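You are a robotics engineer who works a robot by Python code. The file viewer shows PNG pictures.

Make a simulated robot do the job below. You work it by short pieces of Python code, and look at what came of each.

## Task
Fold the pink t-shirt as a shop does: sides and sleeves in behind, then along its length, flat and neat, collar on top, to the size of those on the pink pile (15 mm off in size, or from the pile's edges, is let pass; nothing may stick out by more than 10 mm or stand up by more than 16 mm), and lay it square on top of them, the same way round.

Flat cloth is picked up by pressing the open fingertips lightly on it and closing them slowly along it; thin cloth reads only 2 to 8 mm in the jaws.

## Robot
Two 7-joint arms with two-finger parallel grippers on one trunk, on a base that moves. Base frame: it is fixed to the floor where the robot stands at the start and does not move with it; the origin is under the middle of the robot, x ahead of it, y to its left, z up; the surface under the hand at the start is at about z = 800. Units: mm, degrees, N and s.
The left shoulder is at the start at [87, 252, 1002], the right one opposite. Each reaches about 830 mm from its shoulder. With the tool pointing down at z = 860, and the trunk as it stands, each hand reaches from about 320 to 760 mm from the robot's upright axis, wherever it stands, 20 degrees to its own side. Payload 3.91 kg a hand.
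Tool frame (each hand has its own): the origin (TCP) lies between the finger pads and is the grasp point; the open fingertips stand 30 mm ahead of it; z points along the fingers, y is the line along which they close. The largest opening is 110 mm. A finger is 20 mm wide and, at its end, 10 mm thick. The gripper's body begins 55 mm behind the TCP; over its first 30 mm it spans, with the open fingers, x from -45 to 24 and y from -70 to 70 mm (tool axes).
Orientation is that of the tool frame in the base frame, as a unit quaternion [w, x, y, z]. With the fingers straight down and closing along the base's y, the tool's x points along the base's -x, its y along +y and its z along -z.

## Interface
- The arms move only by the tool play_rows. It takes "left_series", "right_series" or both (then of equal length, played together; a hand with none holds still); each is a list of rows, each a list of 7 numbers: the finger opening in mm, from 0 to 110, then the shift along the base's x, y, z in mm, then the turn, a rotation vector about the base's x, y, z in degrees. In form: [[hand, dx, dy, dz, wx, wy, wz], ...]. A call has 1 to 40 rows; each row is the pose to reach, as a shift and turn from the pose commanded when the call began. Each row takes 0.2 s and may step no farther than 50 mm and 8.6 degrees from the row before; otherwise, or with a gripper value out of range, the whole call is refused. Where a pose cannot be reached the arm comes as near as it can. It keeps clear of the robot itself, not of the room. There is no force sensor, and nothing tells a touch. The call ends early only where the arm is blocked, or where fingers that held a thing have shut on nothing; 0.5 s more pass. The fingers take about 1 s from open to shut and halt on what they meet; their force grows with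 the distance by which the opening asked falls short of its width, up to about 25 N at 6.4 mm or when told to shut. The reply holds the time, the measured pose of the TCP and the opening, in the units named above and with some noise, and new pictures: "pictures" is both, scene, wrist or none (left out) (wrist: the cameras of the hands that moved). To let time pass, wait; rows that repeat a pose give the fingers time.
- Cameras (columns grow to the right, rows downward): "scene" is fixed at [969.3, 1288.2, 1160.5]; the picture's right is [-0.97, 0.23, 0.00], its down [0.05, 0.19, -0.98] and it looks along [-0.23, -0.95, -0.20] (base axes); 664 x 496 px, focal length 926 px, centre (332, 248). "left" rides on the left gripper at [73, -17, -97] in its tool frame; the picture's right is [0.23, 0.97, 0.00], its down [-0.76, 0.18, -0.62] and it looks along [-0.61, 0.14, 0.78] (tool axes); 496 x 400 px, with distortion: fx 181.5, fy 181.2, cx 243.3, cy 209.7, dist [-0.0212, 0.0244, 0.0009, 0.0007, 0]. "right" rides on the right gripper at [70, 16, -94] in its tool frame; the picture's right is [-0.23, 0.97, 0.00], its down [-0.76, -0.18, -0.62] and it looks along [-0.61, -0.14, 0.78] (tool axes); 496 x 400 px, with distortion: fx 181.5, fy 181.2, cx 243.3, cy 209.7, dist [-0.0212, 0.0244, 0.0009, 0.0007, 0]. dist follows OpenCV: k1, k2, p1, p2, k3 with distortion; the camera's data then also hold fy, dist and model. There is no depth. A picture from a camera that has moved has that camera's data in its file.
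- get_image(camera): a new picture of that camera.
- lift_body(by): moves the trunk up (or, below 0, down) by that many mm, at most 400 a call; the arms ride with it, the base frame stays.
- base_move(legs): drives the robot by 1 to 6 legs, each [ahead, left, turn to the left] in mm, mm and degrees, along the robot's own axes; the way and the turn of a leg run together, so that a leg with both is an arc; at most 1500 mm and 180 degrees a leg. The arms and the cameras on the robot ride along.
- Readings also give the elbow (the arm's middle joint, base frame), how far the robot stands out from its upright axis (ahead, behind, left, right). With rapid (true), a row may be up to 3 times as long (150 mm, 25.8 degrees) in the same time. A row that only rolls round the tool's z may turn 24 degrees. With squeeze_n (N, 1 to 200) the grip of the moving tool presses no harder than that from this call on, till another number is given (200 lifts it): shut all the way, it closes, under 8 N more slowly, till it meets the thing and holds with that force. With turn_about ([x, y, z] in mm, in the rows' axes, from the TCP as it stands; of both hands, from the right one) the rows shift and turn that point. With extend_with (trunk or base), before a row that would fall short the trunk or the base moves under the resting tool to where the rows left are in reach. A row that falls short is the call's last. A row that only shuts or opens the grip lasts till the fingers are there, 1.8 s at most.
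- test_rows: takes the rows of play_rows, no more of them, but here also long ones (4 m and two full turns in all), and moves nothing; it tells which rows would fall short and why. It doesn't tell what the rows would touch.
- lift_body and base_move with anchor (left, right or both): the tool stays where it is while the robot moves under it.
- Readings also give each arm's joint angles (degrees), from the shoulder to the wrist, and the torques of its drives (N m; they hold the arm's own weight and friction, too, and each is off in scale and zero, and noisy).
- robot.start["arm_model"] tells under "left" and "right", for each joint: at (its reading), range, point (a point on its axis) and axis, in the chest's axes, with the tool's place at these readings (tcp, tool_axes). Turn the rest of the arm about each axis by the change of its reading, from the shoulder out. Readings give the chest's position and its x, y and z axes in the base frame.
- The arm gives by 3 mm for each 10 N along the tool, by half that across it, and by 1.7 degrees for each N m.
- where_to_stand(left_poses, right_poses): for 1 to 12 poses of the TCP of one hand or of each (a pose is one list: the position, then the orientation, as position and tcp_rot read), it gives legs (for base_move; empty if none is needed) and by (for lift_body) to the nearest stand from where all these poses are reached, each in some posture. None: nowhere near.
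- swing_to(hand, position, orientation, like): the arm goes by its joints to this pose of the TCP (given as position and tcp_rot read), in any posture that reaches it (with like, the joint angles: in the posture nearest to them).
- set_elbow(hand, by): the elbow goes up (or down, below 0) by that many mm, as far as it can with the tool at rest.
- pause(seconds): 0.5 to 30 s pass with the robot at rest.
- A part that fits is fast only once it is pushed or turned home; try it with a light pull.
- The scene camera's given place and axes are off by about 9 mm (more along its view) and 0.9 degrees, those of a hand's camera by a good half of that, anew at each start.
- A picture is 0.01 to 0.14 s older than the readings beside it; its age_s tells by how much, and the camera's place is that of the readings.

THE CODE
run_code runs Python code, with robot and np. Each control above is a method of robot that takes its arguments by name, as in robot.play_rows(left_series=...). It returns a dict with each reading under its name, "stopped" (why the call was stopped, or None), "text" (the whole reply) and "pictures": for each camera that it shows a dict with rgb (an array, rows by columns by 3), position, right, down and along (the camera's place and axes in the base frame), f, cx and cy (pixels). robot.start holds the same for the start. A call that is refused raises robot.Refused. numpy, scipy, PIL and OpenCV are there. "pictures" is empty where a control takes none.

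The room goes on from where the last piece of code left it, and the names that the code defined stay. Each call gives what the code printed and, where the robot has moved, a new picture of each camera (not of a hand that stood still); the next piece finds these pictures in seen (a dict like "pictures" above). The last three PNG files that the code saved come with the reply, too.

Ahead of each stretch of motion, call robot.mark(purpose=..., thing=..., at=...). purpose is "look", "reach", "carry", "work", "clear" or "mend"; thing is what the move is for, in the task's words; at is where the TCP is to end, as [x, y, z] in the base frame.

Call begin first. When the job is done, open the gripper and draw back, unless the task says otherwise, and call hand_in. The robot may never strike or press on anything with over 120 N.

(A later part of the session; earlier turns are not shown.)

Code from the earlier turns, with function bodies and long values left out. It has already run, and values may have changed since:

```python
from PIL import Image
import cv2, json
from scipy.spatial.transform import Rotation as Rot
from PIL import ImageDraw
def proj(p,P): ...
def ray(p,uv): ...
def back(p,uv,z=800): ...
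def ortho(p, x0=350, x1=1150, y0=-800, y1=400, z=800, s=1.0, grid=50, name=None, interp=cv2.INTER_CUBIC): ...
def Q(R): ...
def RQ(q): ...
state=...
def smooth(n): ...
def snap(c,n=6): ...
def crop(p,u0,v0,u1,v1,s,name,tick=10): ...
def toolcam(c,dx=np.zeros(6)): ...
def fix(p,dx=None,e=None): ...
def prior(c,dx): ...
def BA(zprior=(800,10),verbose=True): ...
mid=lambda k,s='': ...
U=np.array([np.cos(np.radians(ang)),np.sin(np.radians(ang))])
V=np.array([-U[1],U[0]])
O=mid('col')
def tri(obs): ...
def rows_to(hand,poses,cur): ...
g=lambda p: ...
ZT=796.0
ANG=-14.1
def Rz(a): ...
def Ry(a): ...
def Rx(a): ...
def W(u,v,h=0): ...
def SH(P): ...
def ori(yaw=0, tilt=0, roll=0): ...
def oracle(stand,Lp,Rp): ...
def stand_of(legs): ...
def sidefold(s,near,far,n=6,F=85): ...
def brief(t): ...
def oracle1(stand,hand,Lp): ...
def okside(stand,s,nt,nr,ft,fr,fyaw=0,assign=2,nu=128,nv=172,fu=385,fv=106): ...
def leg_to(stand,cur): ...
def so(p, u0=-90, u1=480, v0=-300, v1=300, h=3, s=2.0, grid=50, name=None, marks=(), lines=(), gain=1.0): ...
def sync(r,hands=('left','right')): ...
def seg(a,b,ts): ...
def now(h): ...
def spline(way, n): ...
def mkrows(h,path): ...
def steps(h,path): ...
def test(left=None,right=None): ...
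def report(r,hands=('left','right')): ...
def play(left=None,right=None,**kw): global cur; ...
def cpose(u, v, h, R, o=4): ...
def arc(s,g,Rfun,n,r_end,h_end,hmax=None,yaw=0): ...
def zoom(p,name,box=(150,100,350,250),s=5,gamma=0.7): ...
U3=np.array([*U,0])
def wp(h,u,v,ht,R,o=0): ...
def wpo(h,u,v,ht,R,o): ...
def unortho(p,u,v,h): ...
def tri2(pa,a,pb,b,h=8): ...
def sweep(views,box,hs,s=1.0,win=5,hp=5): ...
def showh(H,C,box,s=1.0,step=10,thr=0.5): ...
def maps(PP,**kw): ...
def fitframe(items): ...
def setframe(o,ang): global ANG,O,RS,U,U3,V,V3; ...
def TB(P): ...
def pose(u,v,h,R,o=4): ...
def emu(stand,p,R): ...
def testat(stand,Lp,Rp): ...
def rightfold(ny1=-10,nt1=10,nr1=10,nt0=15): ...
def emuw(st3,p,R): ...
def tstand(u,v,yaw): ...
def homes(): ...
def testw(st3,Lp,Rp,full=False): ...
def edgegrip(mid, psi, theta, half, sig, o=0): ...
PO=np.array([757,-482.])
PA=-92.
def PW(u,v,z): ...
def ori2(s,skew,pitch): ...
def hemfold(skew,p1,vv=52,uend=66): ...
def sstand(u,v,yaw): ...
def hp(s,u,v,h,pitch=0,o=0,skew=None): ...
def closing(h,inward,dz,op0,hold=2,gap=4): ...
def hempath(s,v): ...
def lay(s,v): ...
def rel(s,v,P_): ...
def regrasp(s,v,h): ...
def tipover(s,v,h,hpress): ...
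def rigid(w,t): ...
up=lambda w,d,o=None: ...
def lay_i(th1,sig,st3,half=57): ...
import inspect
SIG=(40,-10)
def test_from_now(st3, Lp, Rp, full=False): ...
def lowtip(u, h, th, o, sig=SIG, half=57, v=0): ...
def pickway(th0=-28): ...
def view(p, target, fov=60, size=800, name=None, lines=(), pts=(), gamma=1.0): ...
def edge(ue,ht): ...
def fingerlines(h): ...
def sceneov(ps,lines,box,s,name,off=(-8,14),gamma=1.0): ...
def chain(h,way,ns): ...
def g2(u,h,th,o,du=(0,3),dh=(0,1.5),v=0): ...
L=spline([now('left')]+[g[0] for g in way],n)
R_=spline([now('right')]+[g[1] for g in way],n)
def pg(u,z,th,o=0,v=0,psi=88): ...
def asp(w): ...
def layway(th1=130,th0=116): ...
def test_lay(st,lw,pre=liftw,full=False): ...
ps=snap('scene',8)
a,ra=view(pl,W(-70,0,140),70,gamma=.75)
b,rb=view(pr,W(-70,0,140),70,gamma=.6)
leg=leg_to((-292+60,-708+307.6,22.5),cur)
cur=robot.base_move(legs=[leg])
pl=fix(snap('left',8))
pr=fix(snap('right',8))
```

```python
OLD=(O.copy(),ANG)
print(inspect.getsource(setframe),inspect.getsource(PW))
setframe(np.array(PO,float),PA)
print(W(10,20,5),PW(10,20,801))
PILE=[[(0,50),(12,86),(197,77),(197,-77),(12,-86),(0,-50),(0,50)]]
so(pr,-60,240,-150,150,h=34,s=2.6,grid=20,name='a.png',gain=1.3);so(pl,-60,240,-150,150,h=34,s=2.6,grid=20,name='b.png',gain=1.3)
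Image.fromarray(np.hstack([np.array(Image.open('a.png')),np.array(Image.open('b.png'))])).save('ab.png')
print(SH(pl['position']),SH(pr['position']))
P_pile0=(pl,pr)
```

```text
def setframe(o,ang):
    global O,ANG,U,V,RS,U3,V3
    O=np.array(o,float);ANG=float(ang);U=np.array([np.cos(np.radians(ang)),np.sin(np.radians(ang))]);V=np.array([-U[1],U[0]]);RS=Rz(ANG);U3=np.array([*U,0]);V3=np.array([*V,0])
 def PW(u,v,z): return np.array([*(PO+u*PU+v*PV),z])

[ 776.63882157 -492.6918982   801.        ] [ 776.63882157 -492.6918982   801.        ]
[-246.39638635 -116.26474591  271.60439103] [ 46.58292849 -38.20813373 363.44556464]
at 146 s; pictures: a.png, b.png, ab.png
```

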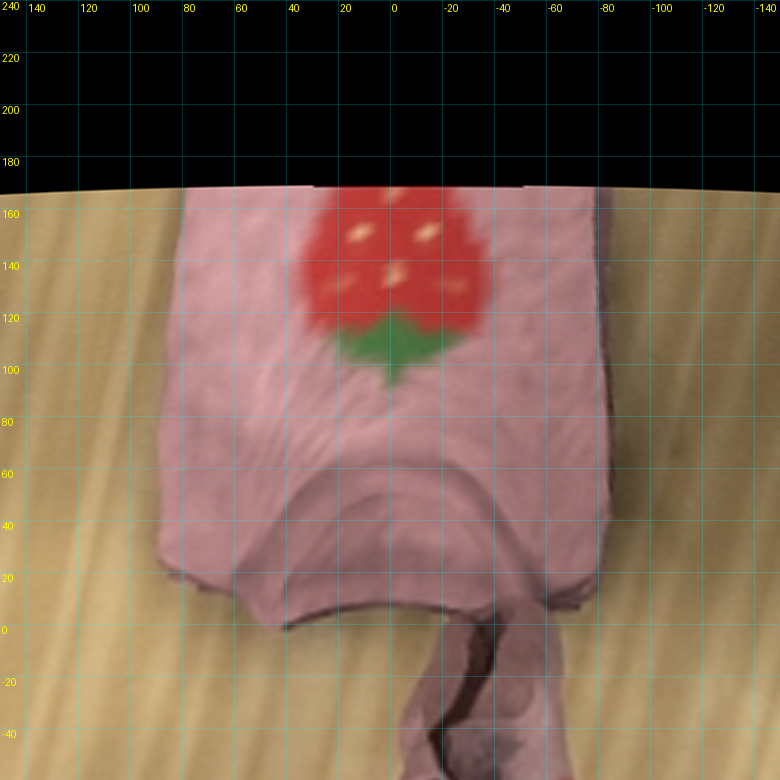

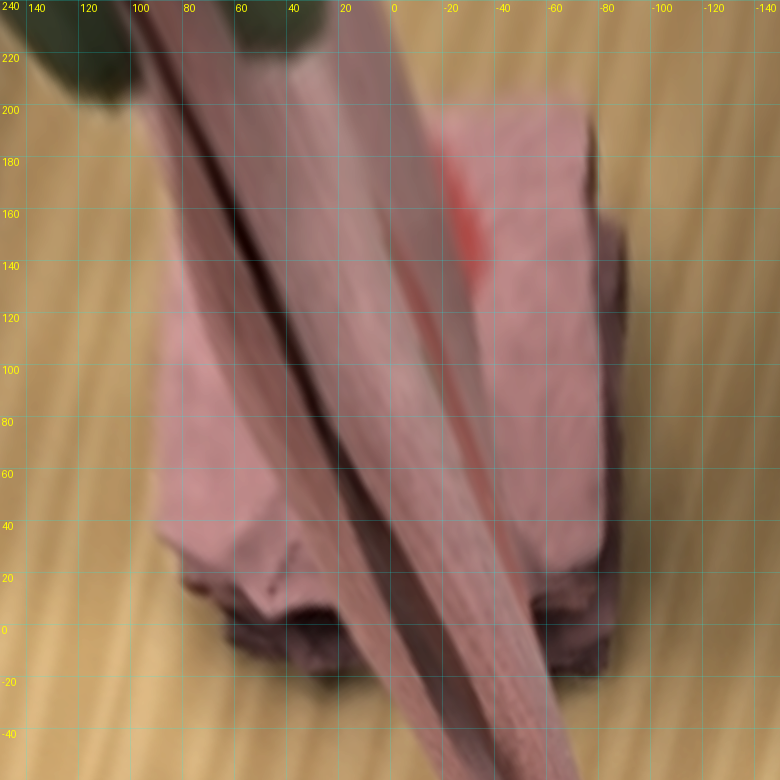

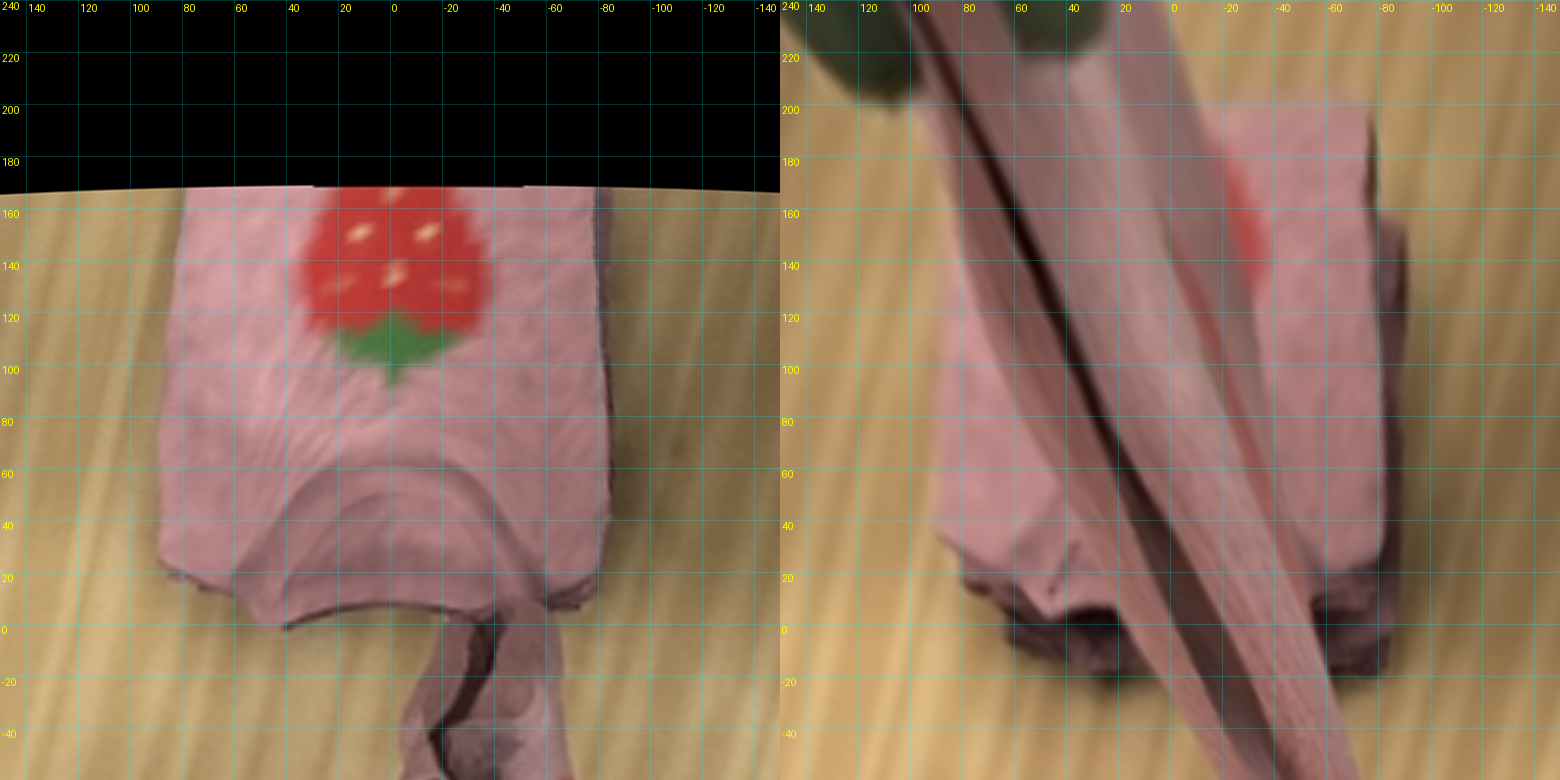

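```python
from scipy.interpolate import PchipInterpolator
def tipof(h): return state[h]['p']+state[h]['R'].apply([0,0,30])
def packpose(u,v,z,psi,th,o=0,dz=2.0):
    g=edgegrip(PW(u,v,z),psi,th,57,SIG,o=o)
    return [g[0],(g[1][0],g[1][1]+[0,0,dz],g[1][2])]
def packpath(K,n,blend=True):
    # K: rows of (u,v,z,psi,theta,opening); eased path, starting from the hands' present poses
    K=np.array(K,float);d=[max(np.linalg.norm(b[:3]-a[:3])/40,np.linalg.norm(b[3:5]-a[3:5])/7,0.2) for a,b in zip(K,K[1:])]
    s=np.r_[0,np.cumsum(d)];s/=s[-1];t=np.clip(smooth(n),0,1);X=PchipInterpolator(s,K)(t)
    g0=packpose(*K[0]);out=[[],[]]
    for i,h in enumerate(('left','right')):
        dp=state[h]['p']-g0[i][1];dr=(state[h]['R']*g0[i][2].inv()).as_rotvec()
        for x,tt in zip(X,t):
            o,p,R=packpose(*x)[i];w=(1-tt) if blend else 0
            out[i].append((o,p+w*dp,Rot.from_rotvec(w*dr)*R))
    return out
m=SH((tipof('left')+tipof('right'))/2);psi0=-13.25+9.8+16.9;print(m,psi0)
K0=[(m[0],m[1],m[2]+ZT-1,psi0,90,0),(50,-55,1018,50,100,0),(163,0,1012,88,117,0)]
g0=packpose(*K0[0]);print([(state[h]['p']-g0[i][1]).round(1) for i,h in enumerate(('left','right'))],[np.degrees((state[h]['R']*g0[i][2].inv()).magnitude()) for i,h in enumerate(('left','right'))])
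L,R_=packpath(K0,20);print(steps('left',L),steps('right',R_))
lw=layway(132,118)[1:]
print(test(L+[g[0] for g in lw],R_+[g[1] for g in lw]))
```

```text
[-66.68850796 -51.39604383 218.10779073] 13.45
[array([-0.6, -0. ,  0.6]), array([ 1. ,  0. , -0.6])] [np.float64(0.7200978233833109), np.float64(0.661551407306372)]
(np.float64(18.85769027426537), np.float64(4.96495965174689)) (np.float64(11.49320422101928), np.float64(4.967170697852266))
every row is in reach
at 146 s; pictures: scene
```

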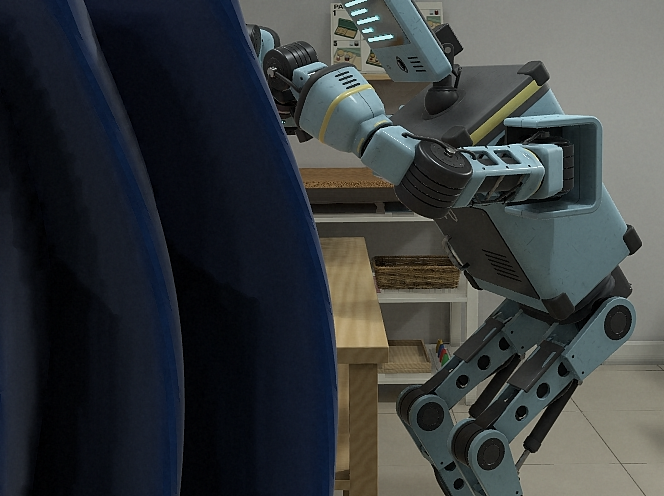

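```python
robot.mark(purpose='carry',thing='folded pink t-shirt',at=[float(x) for x in PW(30,0,875)])
r=play(L,R_)
def look(tl=(150,-60,90),tr=(150,40,90),fov=70,lines=()):
    global pl,pr,ra,rb
    pl=fix(snap('left',8));pr=fix(snap('right',8))
    a,ra=view(pl,W(*tl),fov,gamma=.75,lines=lines);b,rb=view(pr,W(*tr),fov,gamma=.6,lines=lines)
    Image.fromarray(np.hstack([a,b])).save('ab.png');print(SH(pl['position']).round(),SH(pr['position']).round())
look()
```

```text
clock 151.1 stopped None
left tip [163.  -57.7 216.2] err [-0.7  0.   0.2] rot err [ 0.1 -0.1 -0.1] open 6.6 
   q [145.9, -9.4, -82.2, 84.0, 69.6, -70.5, 99.2] tau [14.72, 4.2, 9.08, -5.16, -0.66, 0.59, 0.35] elbow [508.0, -259.9, 1119.1]
right tip [163.1  56.9 218.3] err [-0.  -0.1  0.3] rot err [-0.1  0.1  0. ] open 7.6 
   q [154.6, 22.4, -103.8, 68.4, 90.2, -113.2, -133.4] tau [19.58, 0.5, 6.69, -2.17, -0.47, -0.46, 0.05] elbow [574.0, -776.0, 1151.9]
[ 152. -191.  271.] [112. 112. 355.]
at 154 s; pictures: scene, right, left, ab.png
```

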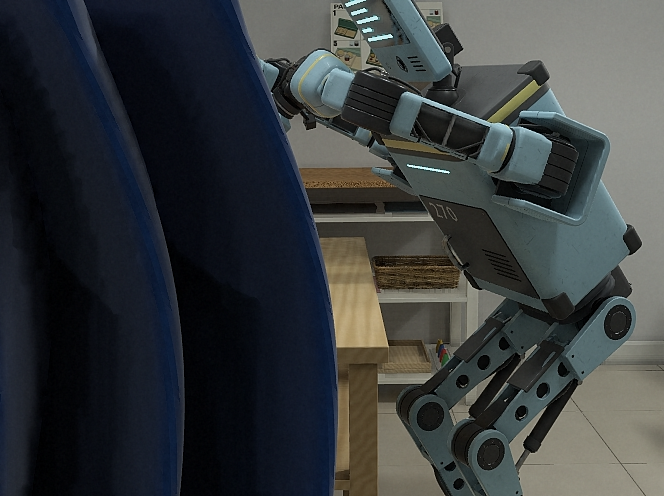

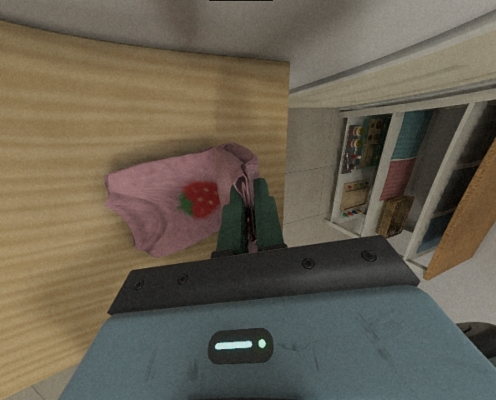

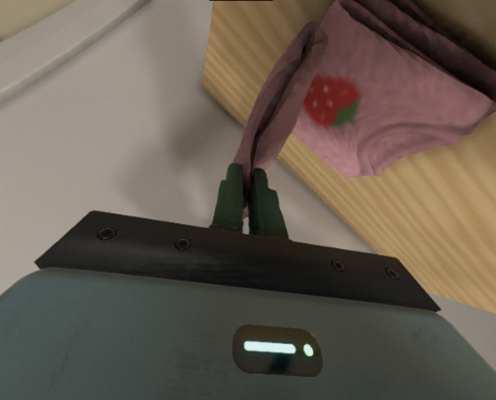

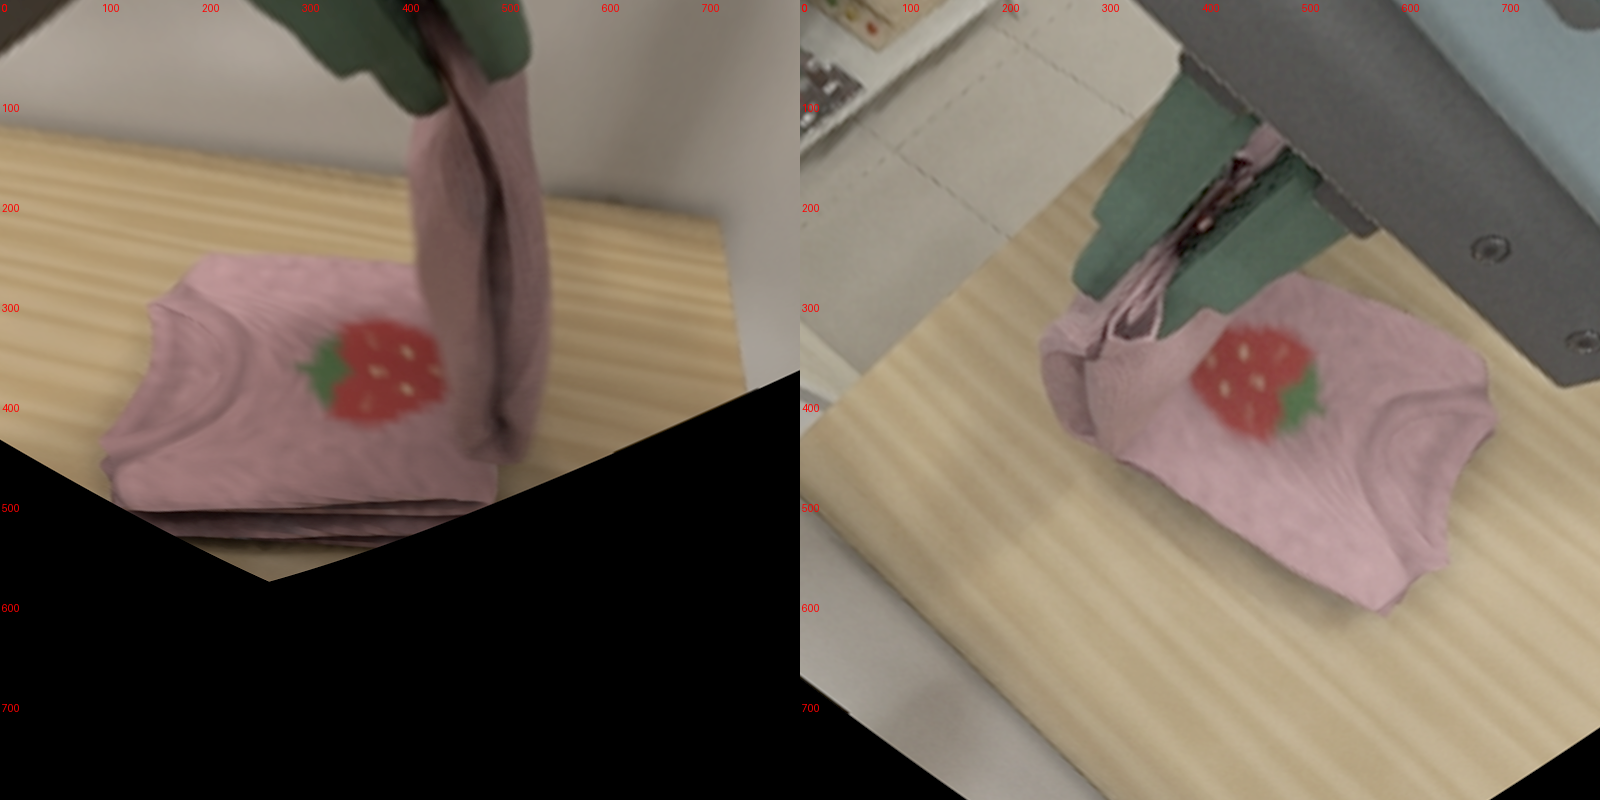

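```python
def side(p,v,u0=-30,u1=260,h0=-10,h1=240,s=2.7,grid=20,gamma=.75,name=None):
    us=u0+(np.arange(int((u1-u0)*s))+.5)/s;hs=h1-(np.arange(int((h1-h0)*s))+.5)/s
    A,H=np.meshgrid(us,hs)
    Pw=np.concatenate([O+A[...,None]*U+v*V,(ZT+H)[...,None]],-1)
    uv=proj(p,Pw).astype(np.float32);out=cv2.remap(np.ascontiguousarray(p['rgb']),uv[...,0],uv[...,1],cv2.INTER_CUBIC)
    im=Image.fromarray((255*(out/255.)**gamma).astype(np.uint8));dr=ImageDraw.Draw(im,'RGBA')
    for x in range(int(np.ceil(u0/grid))*grid,int(u1)+1,grid): dr.line([((x-u0)*s,0),((x-u0)*s,im.height)],fill=(0,255,255,50));dr.text(((x-u0)*s+2,2),str(x),fill=(255,255,0,255))
    for y in range(int(np.ceil(h0/grid))*grid,int(h1)+1,grid): dr.line([(0,(h1-y)*s),(im.width,(h1-y)*s)],fill=(0,255,255,50));dr.text((2,(h1-y)*s),str(y),fill=(255,255,0,255))
    if name: im.save(name)
    return np.array(im)
Image.fromarray(np.hstack([side(pl,-79),side(pr,80,gamma=.6)])).save('sd.png')
maps((pl,pr),u0=-40,u1=260,v0=-150,v1=150,h=34,s=2.6,grid=20,gain=1.3) if False else None
so(pl,-40,260,-150,150,h=34,s=2.6,grid=20,name='a.png',gain=1.3);so(pr,-40,260,-150,150,h=34,s=2.6,grid=20,name='b.png',gain=1.3)
Image.fromarray(np.hstack([np.array(Image.open('a.png')),np.array(Image.open('b.png'))])).save('ab.png')
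Image.open('sd.png').save('sd2.png')
P_pile1=(pl,pr)
```

```text
at 154 s; pictures: b.png, ab.png, sd2.png
```

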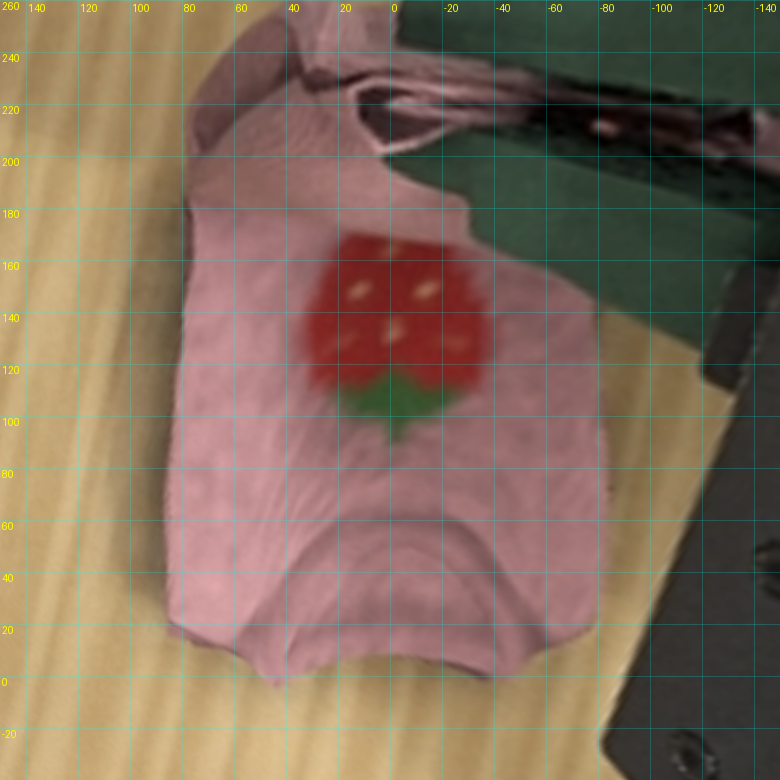

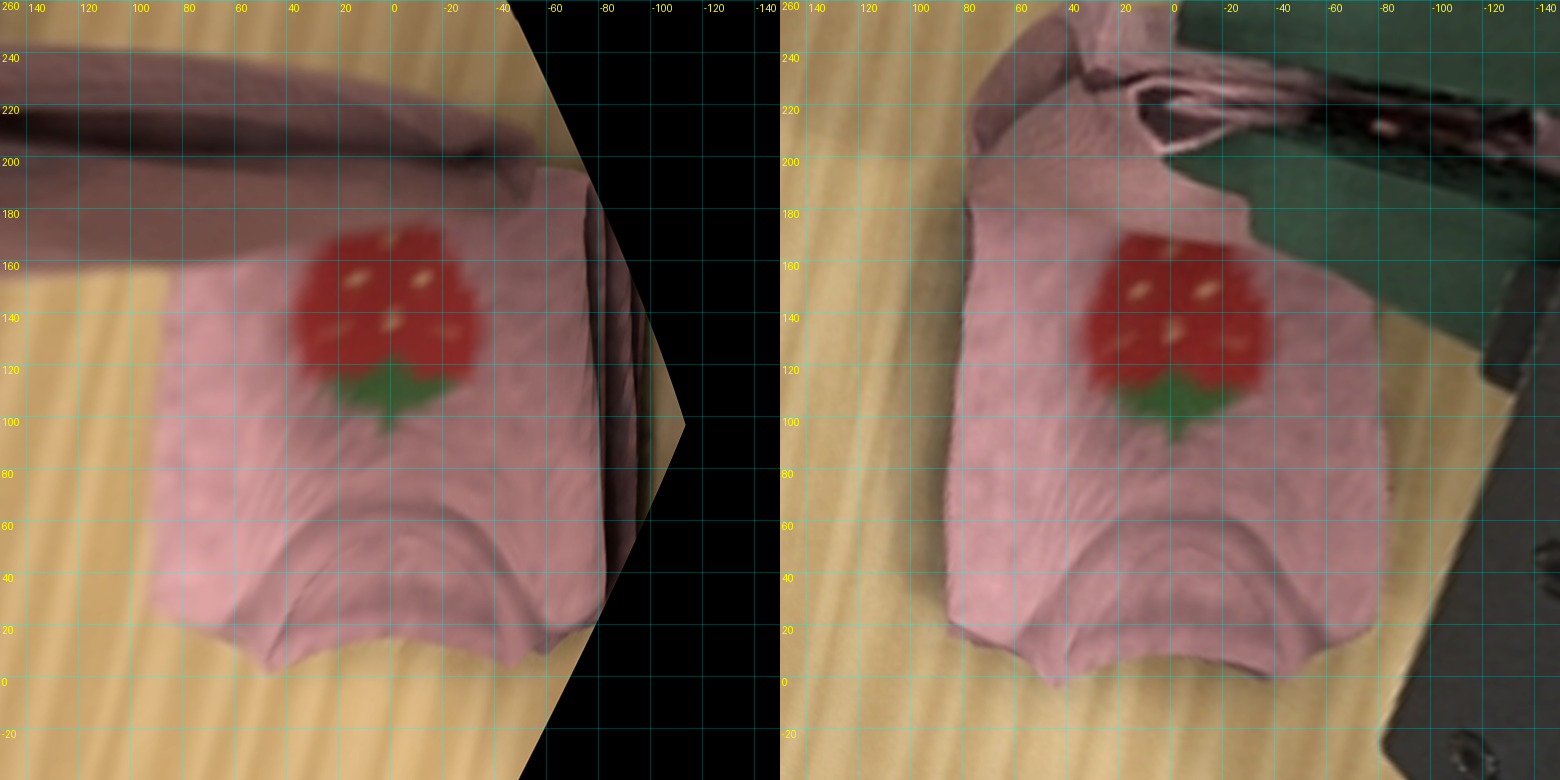

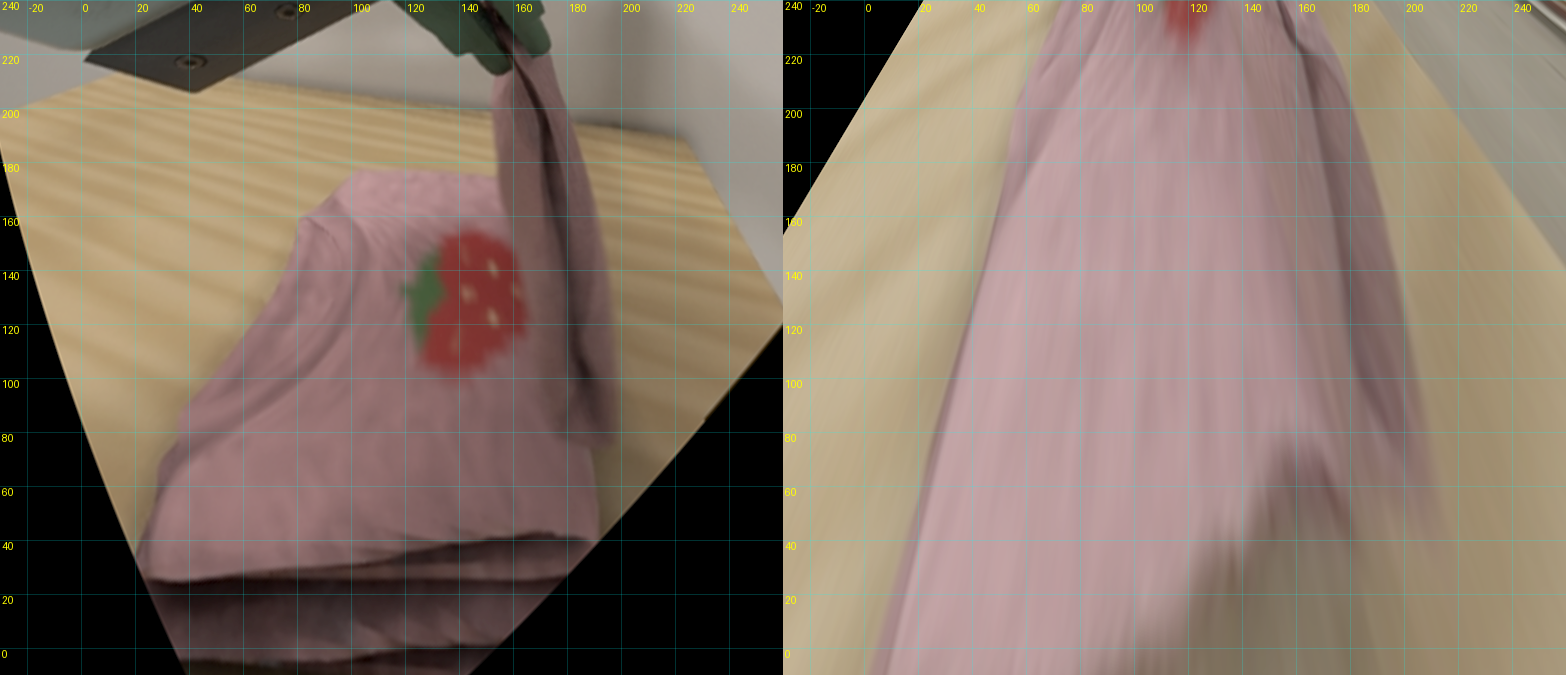

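```python
print([tri2(pl,a,pr,b,34) for a,b in(((153,13),(148,12)),((153,-12),(148,-14)),((137,0),(132,-1)),((2,47),(-3,44)))])
def packpose(u,v,z,psi,th,o=0,dz=2.0,du=1.5):
    g=edgegrip(PW(u,v,z),psi,th,57,SIG,o=o)
    return [(g[0][0],g[0][1]+du*U3,g[0][2]),(g[1][0],g[1][1]+[0,0,dz]-du*U3,g[1][2])]
K1=[(163,0,1012,88,117,0),(172,0.5,985,88,120,0),(170,1,972,88,122,0),(142,1,961,88,126,0),(106,1,938,88,131,0)]
K2=[(106,1,938,88,131,0),(84,1,914,88,133,0),(66,1,884,88,134,0),(52,1,854,88,134,0),(25,1,860,88,128,30),(-10,1,875,88,118,36)]
L,R_=packpath(K1,14);print(steps('left',L),steps('right',R_))
rest=[packpose(*k) for k in K2[1:]]
print(test(L+[g[0] for g in rest],R_+[g[1] for g in rest]))
```

```text
[(array([150.5,  12.3,  34.4]), np.float64(1.6)), (array([150.5, -13.4,  35.3]), np.float64(1.8)), (array([134.5,  -0.6,  34.4]), np.float64(1.6)), (array([ 0.4, 45.2, 36.2]), np.float64(1.6))]
(np.float64(12.365182511009412), np.float64(1.456286028436571)) (np.float64(12.764253247736741), np.float64(1.4562860284365546))
every row is in reach
at 154 s; pictures: scene
```

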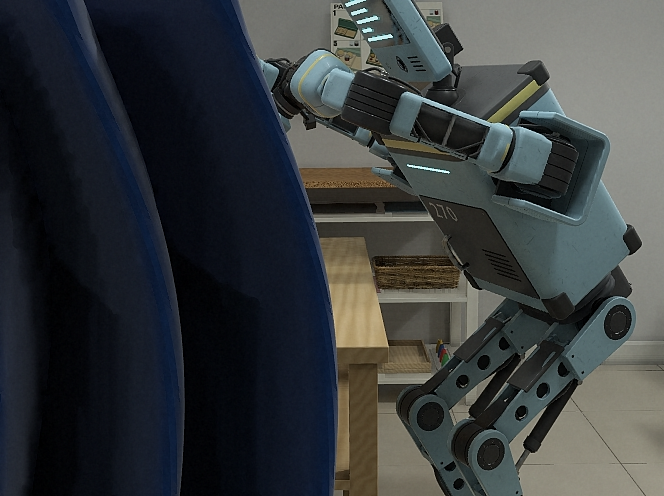

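```python
robot.mark(purpose='carry',thing='folded pink t-shirt',at=[float(x) for x in PW(31,0,875)])
r=play(L,R_)
look((140,-60,70),(140,40,70))
Image.fromarray(np.hstack([side(pl,-79,h1=180),so(pr,-20,260,-150,150,h=40,s=513/280,grid=20,name='b.png',gain=1.3)*0+np.array(Image.open('b.png'))])).save('sd.png')
```

```text
clock 157.1 stopped None
left tip [107.5 -56.6 142. ] err [-0.6  0.  -0. ] rot err [ 0.1 -0.1 -0.1] open 6.6 
   q [134.9, 6.2, -88.4, 103.8, 53.3, -57.4, 115.8] tau [16.34, 0.43, 9.89, -4.34, -0.62, 0.51, 0.35] elbow [520.0, -166.0, 1059.0]
right tip [104.2  57.4 144.5] err [-0.5  0.3  0.5] rot err [0.  0.2 0. ] open 7.6 
   q [148.4, 7.5, -113.9, 61.6, 88.5, -112.7, -129.4] tau [20.39, 2.26, 5.56, -3.16, -0.67, -0.76, 0.0] elbow [589.9, -688.9, 1121.9]
[  85. -190.  192.] [ 22. 113. 265.]
at 157 s; pictures: scene, right, left, ab.png, b.png, sd.png
```

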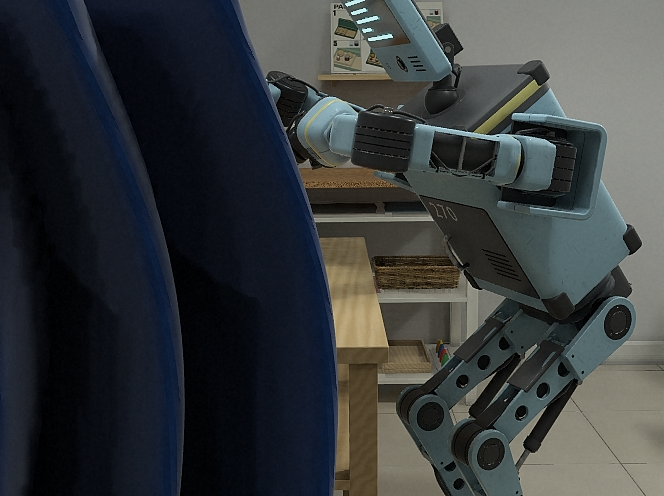

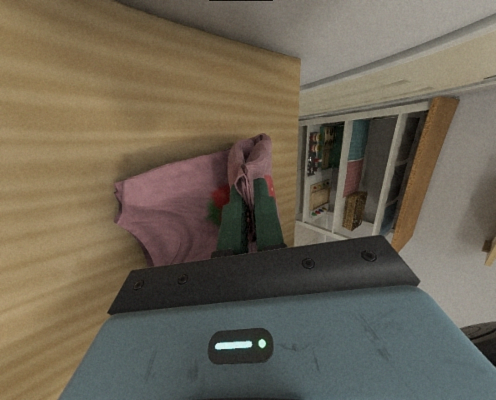

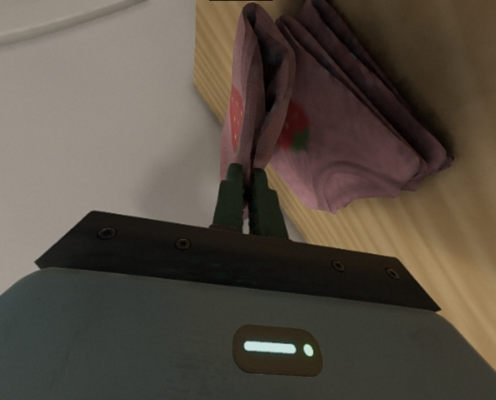

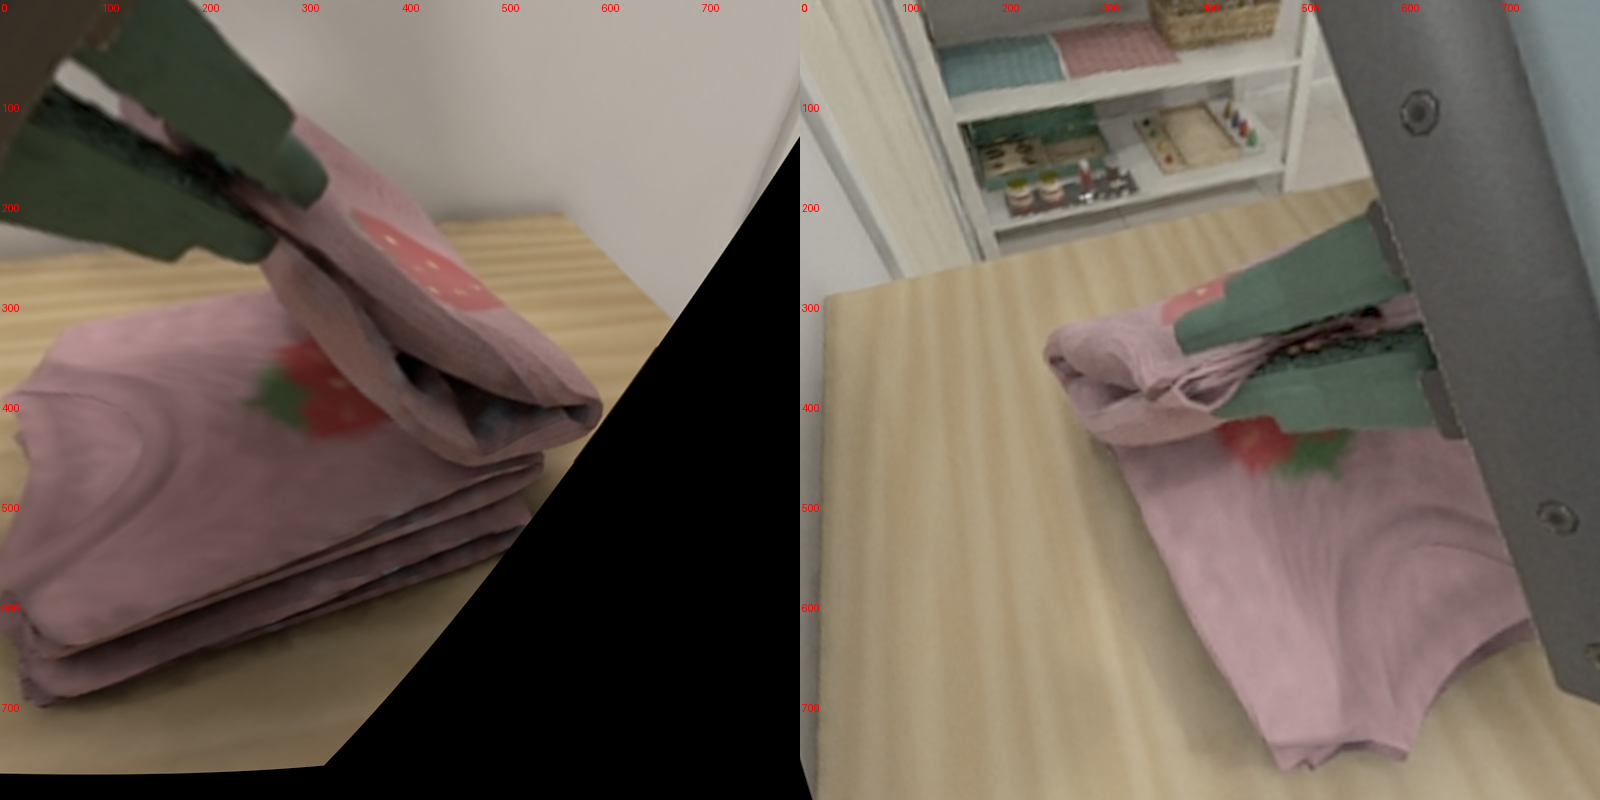

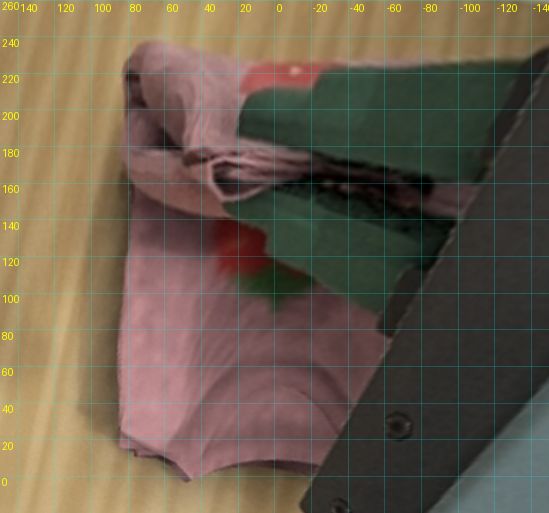

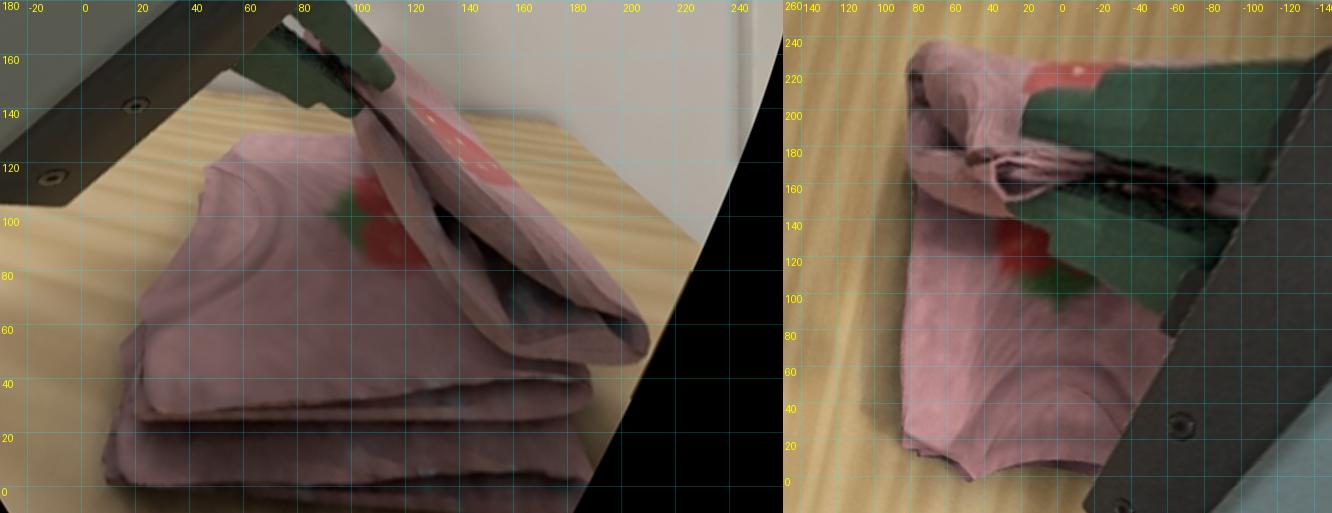

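```python
K2=[(106,1,938,88,131,0),(83,1,914,88,133,0),(64,1,884,88,135,0),(50,1,852,88,136,0)]
L,R_=packpath(K2,10);print(steps('left',L),steps('right',R_))
rest=[packpose(*k) for k in[(25,1,860,88,130,30),(-10,1,875,88,120,36)]]
t=test(L+[g[0] for g in rest],R_+[g[1] for g in rest]);print(t)
if brief(t)=='OK':
    robot.mark(purpose='carry',thing='folded pink t-shirt',at=[float(x) for x in PW(30,0,873)])
    r=play(L,R_)
    look((100,-70,45),(100,60,45),80)
    so(pr,-20,260,-150,150,h=45,s=513/280,grid=20,name='b.png',gain=1.3)
    Image.fromarray(np.hstack([side(pl,-80,h1=180),np.array(Image.open('b.png'))])).save('sd.png')
```

```text
(np.float64(13.216022416155479), np.float64(0.7954436324097119)) (np.float64(13.305122376998675), np.float64(0.7954436324097257))
every row is in reach
clock 159.7 stopped None
left tip [ 51.9 -56.4  57.9] err [-0.4 -0.3  1.7] rot err [-0.2 -0.3 -0.1] open 7.3 
   q [123.0, 17.6, -93.2, 112.0, 37.2, -49.2, 120.9] tau [14.18, 0.75, 7.88, -2.83, -0.22, -0.01, 0.3] elbow [505.9, -101.9, 987.0]
right tip [48.3 57.2 58.9] err [-0.8  0.2  0.9] rot err [ 0.1 -0.2 -0. ] open 7.9 
   q [138.7, -6.1, -121.3, 47.6, 88.5, -109.1, -128.2] tau [20.86, 2.31, 4.45, -3.02, -0.46, -0.61, 0.03] elbow [588.0, -610.0, 1062.0]
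[  24. -190.  106.] [-45. 112. 172.]
at 160 s; pictures: scene, right, left, ab.png, b.png, sd.png
```

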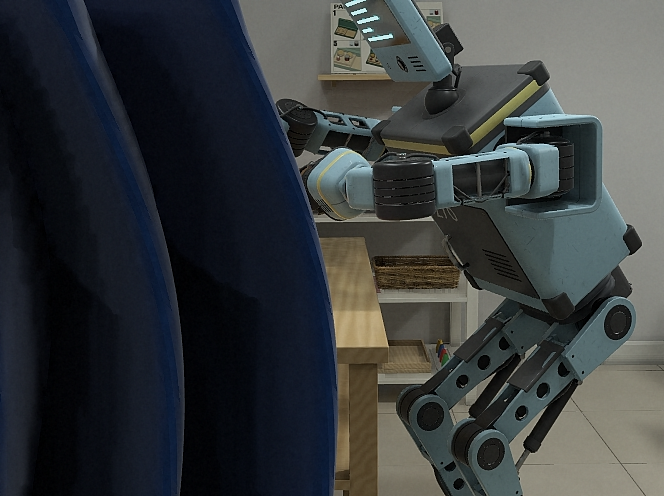

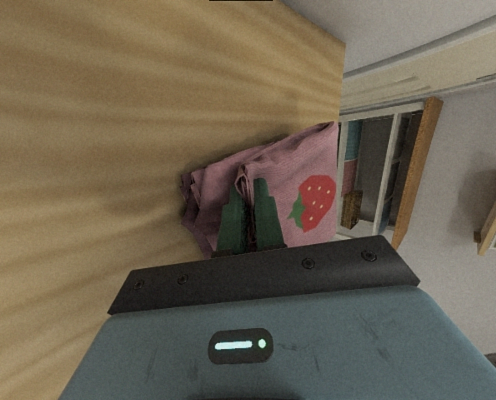

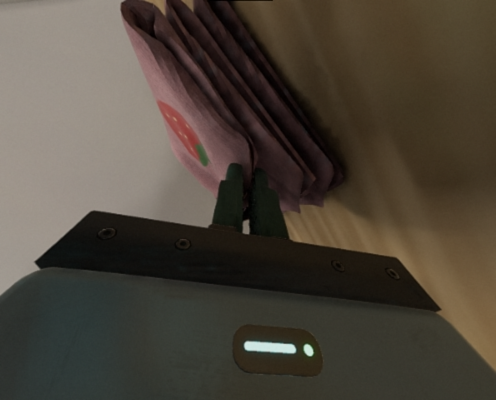

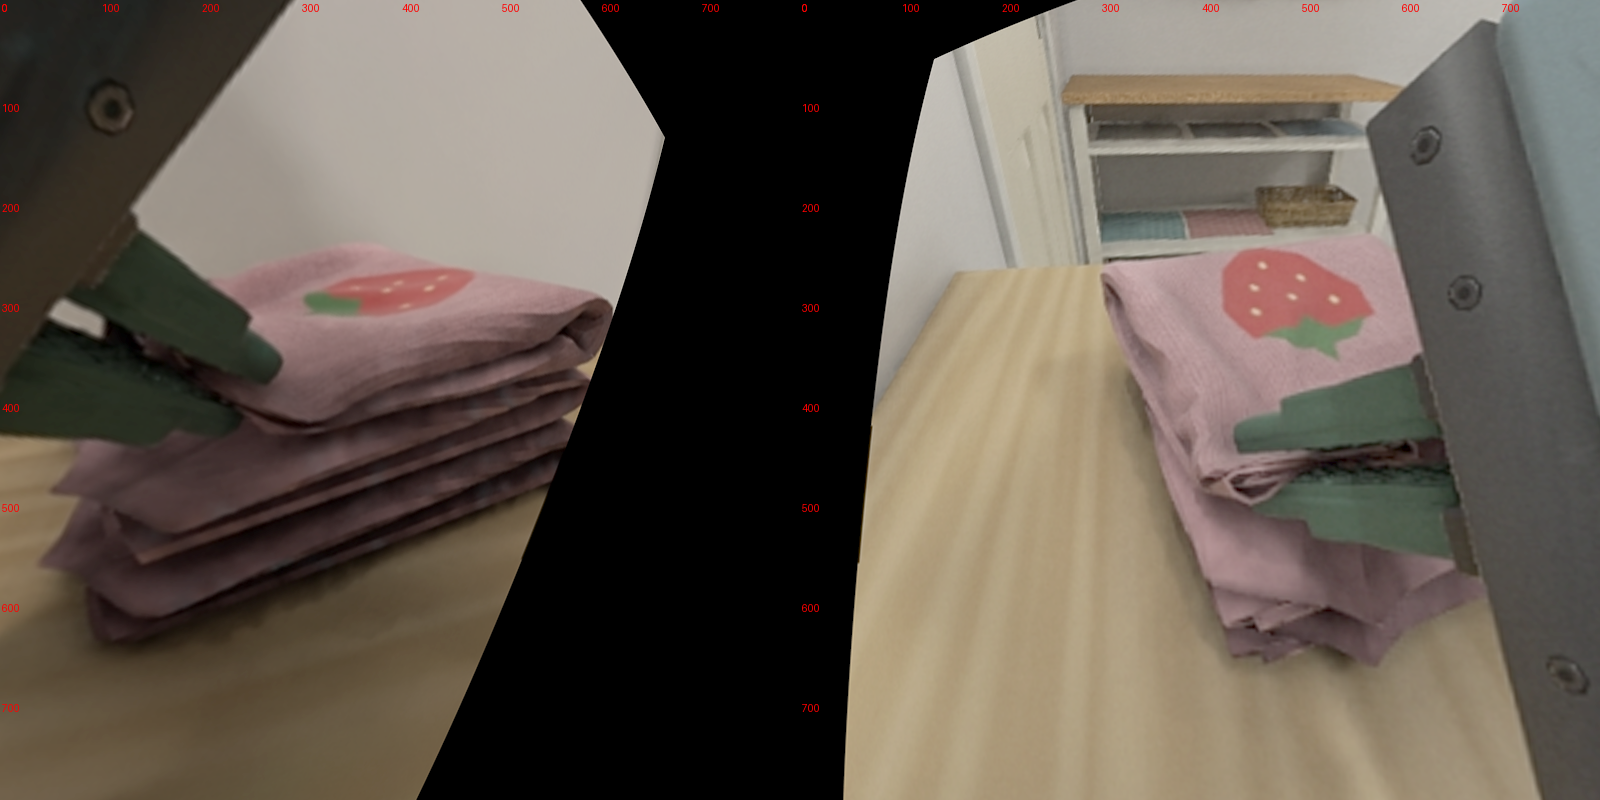

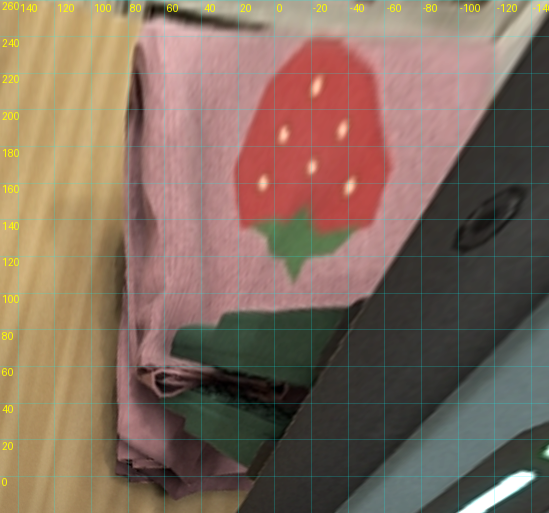

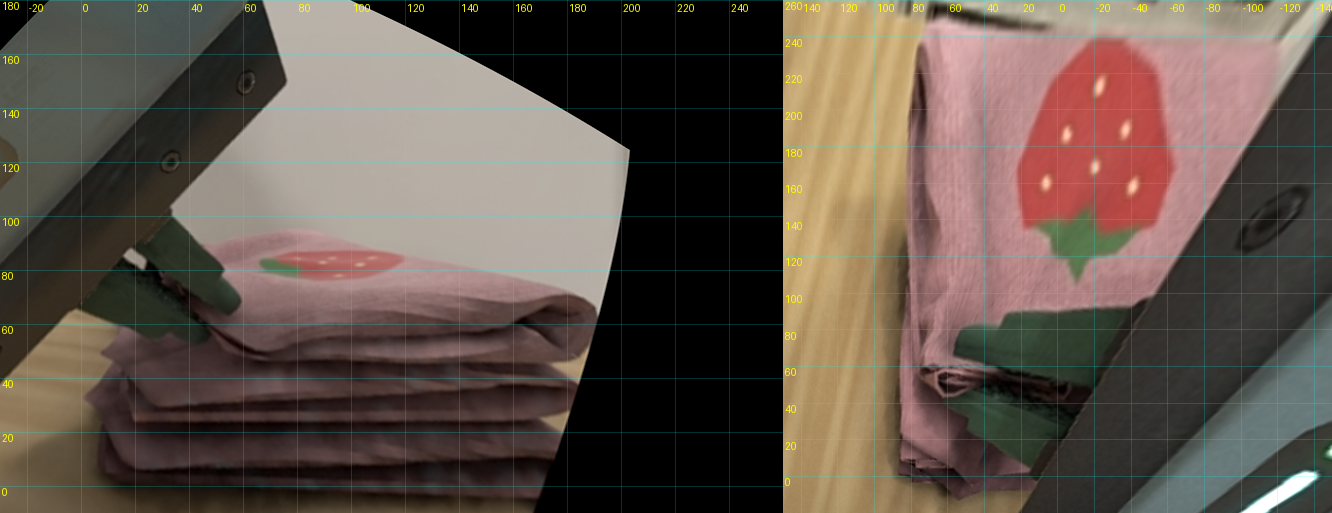

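```python
P_lay=(pl,pr)
so(pl,20,240,-120,120,h=66,s=3.3,grid=20,name='a.png',gain=1.6);so(pr,20,240,-120,120,h=66,s=3.3,grid=20,name='b.png',gain=1.3)
Image.fromarray(np.hstack([np.array(Image.open('a.png')),np.array(Image.open('b.png'))])).save('ab.png')
a,ra=view(pl,W(120,-70,45),50,size=1000,gamma=.6);b,rb=view(pr,W(120,70,45),45,size=1000,gamma=.6)
Image.fromarray(a).save('a.png');Image.fromarray(b).save('b.png')
```

```text
at 160 s; pictures: ab.png, a.png, b.png
```

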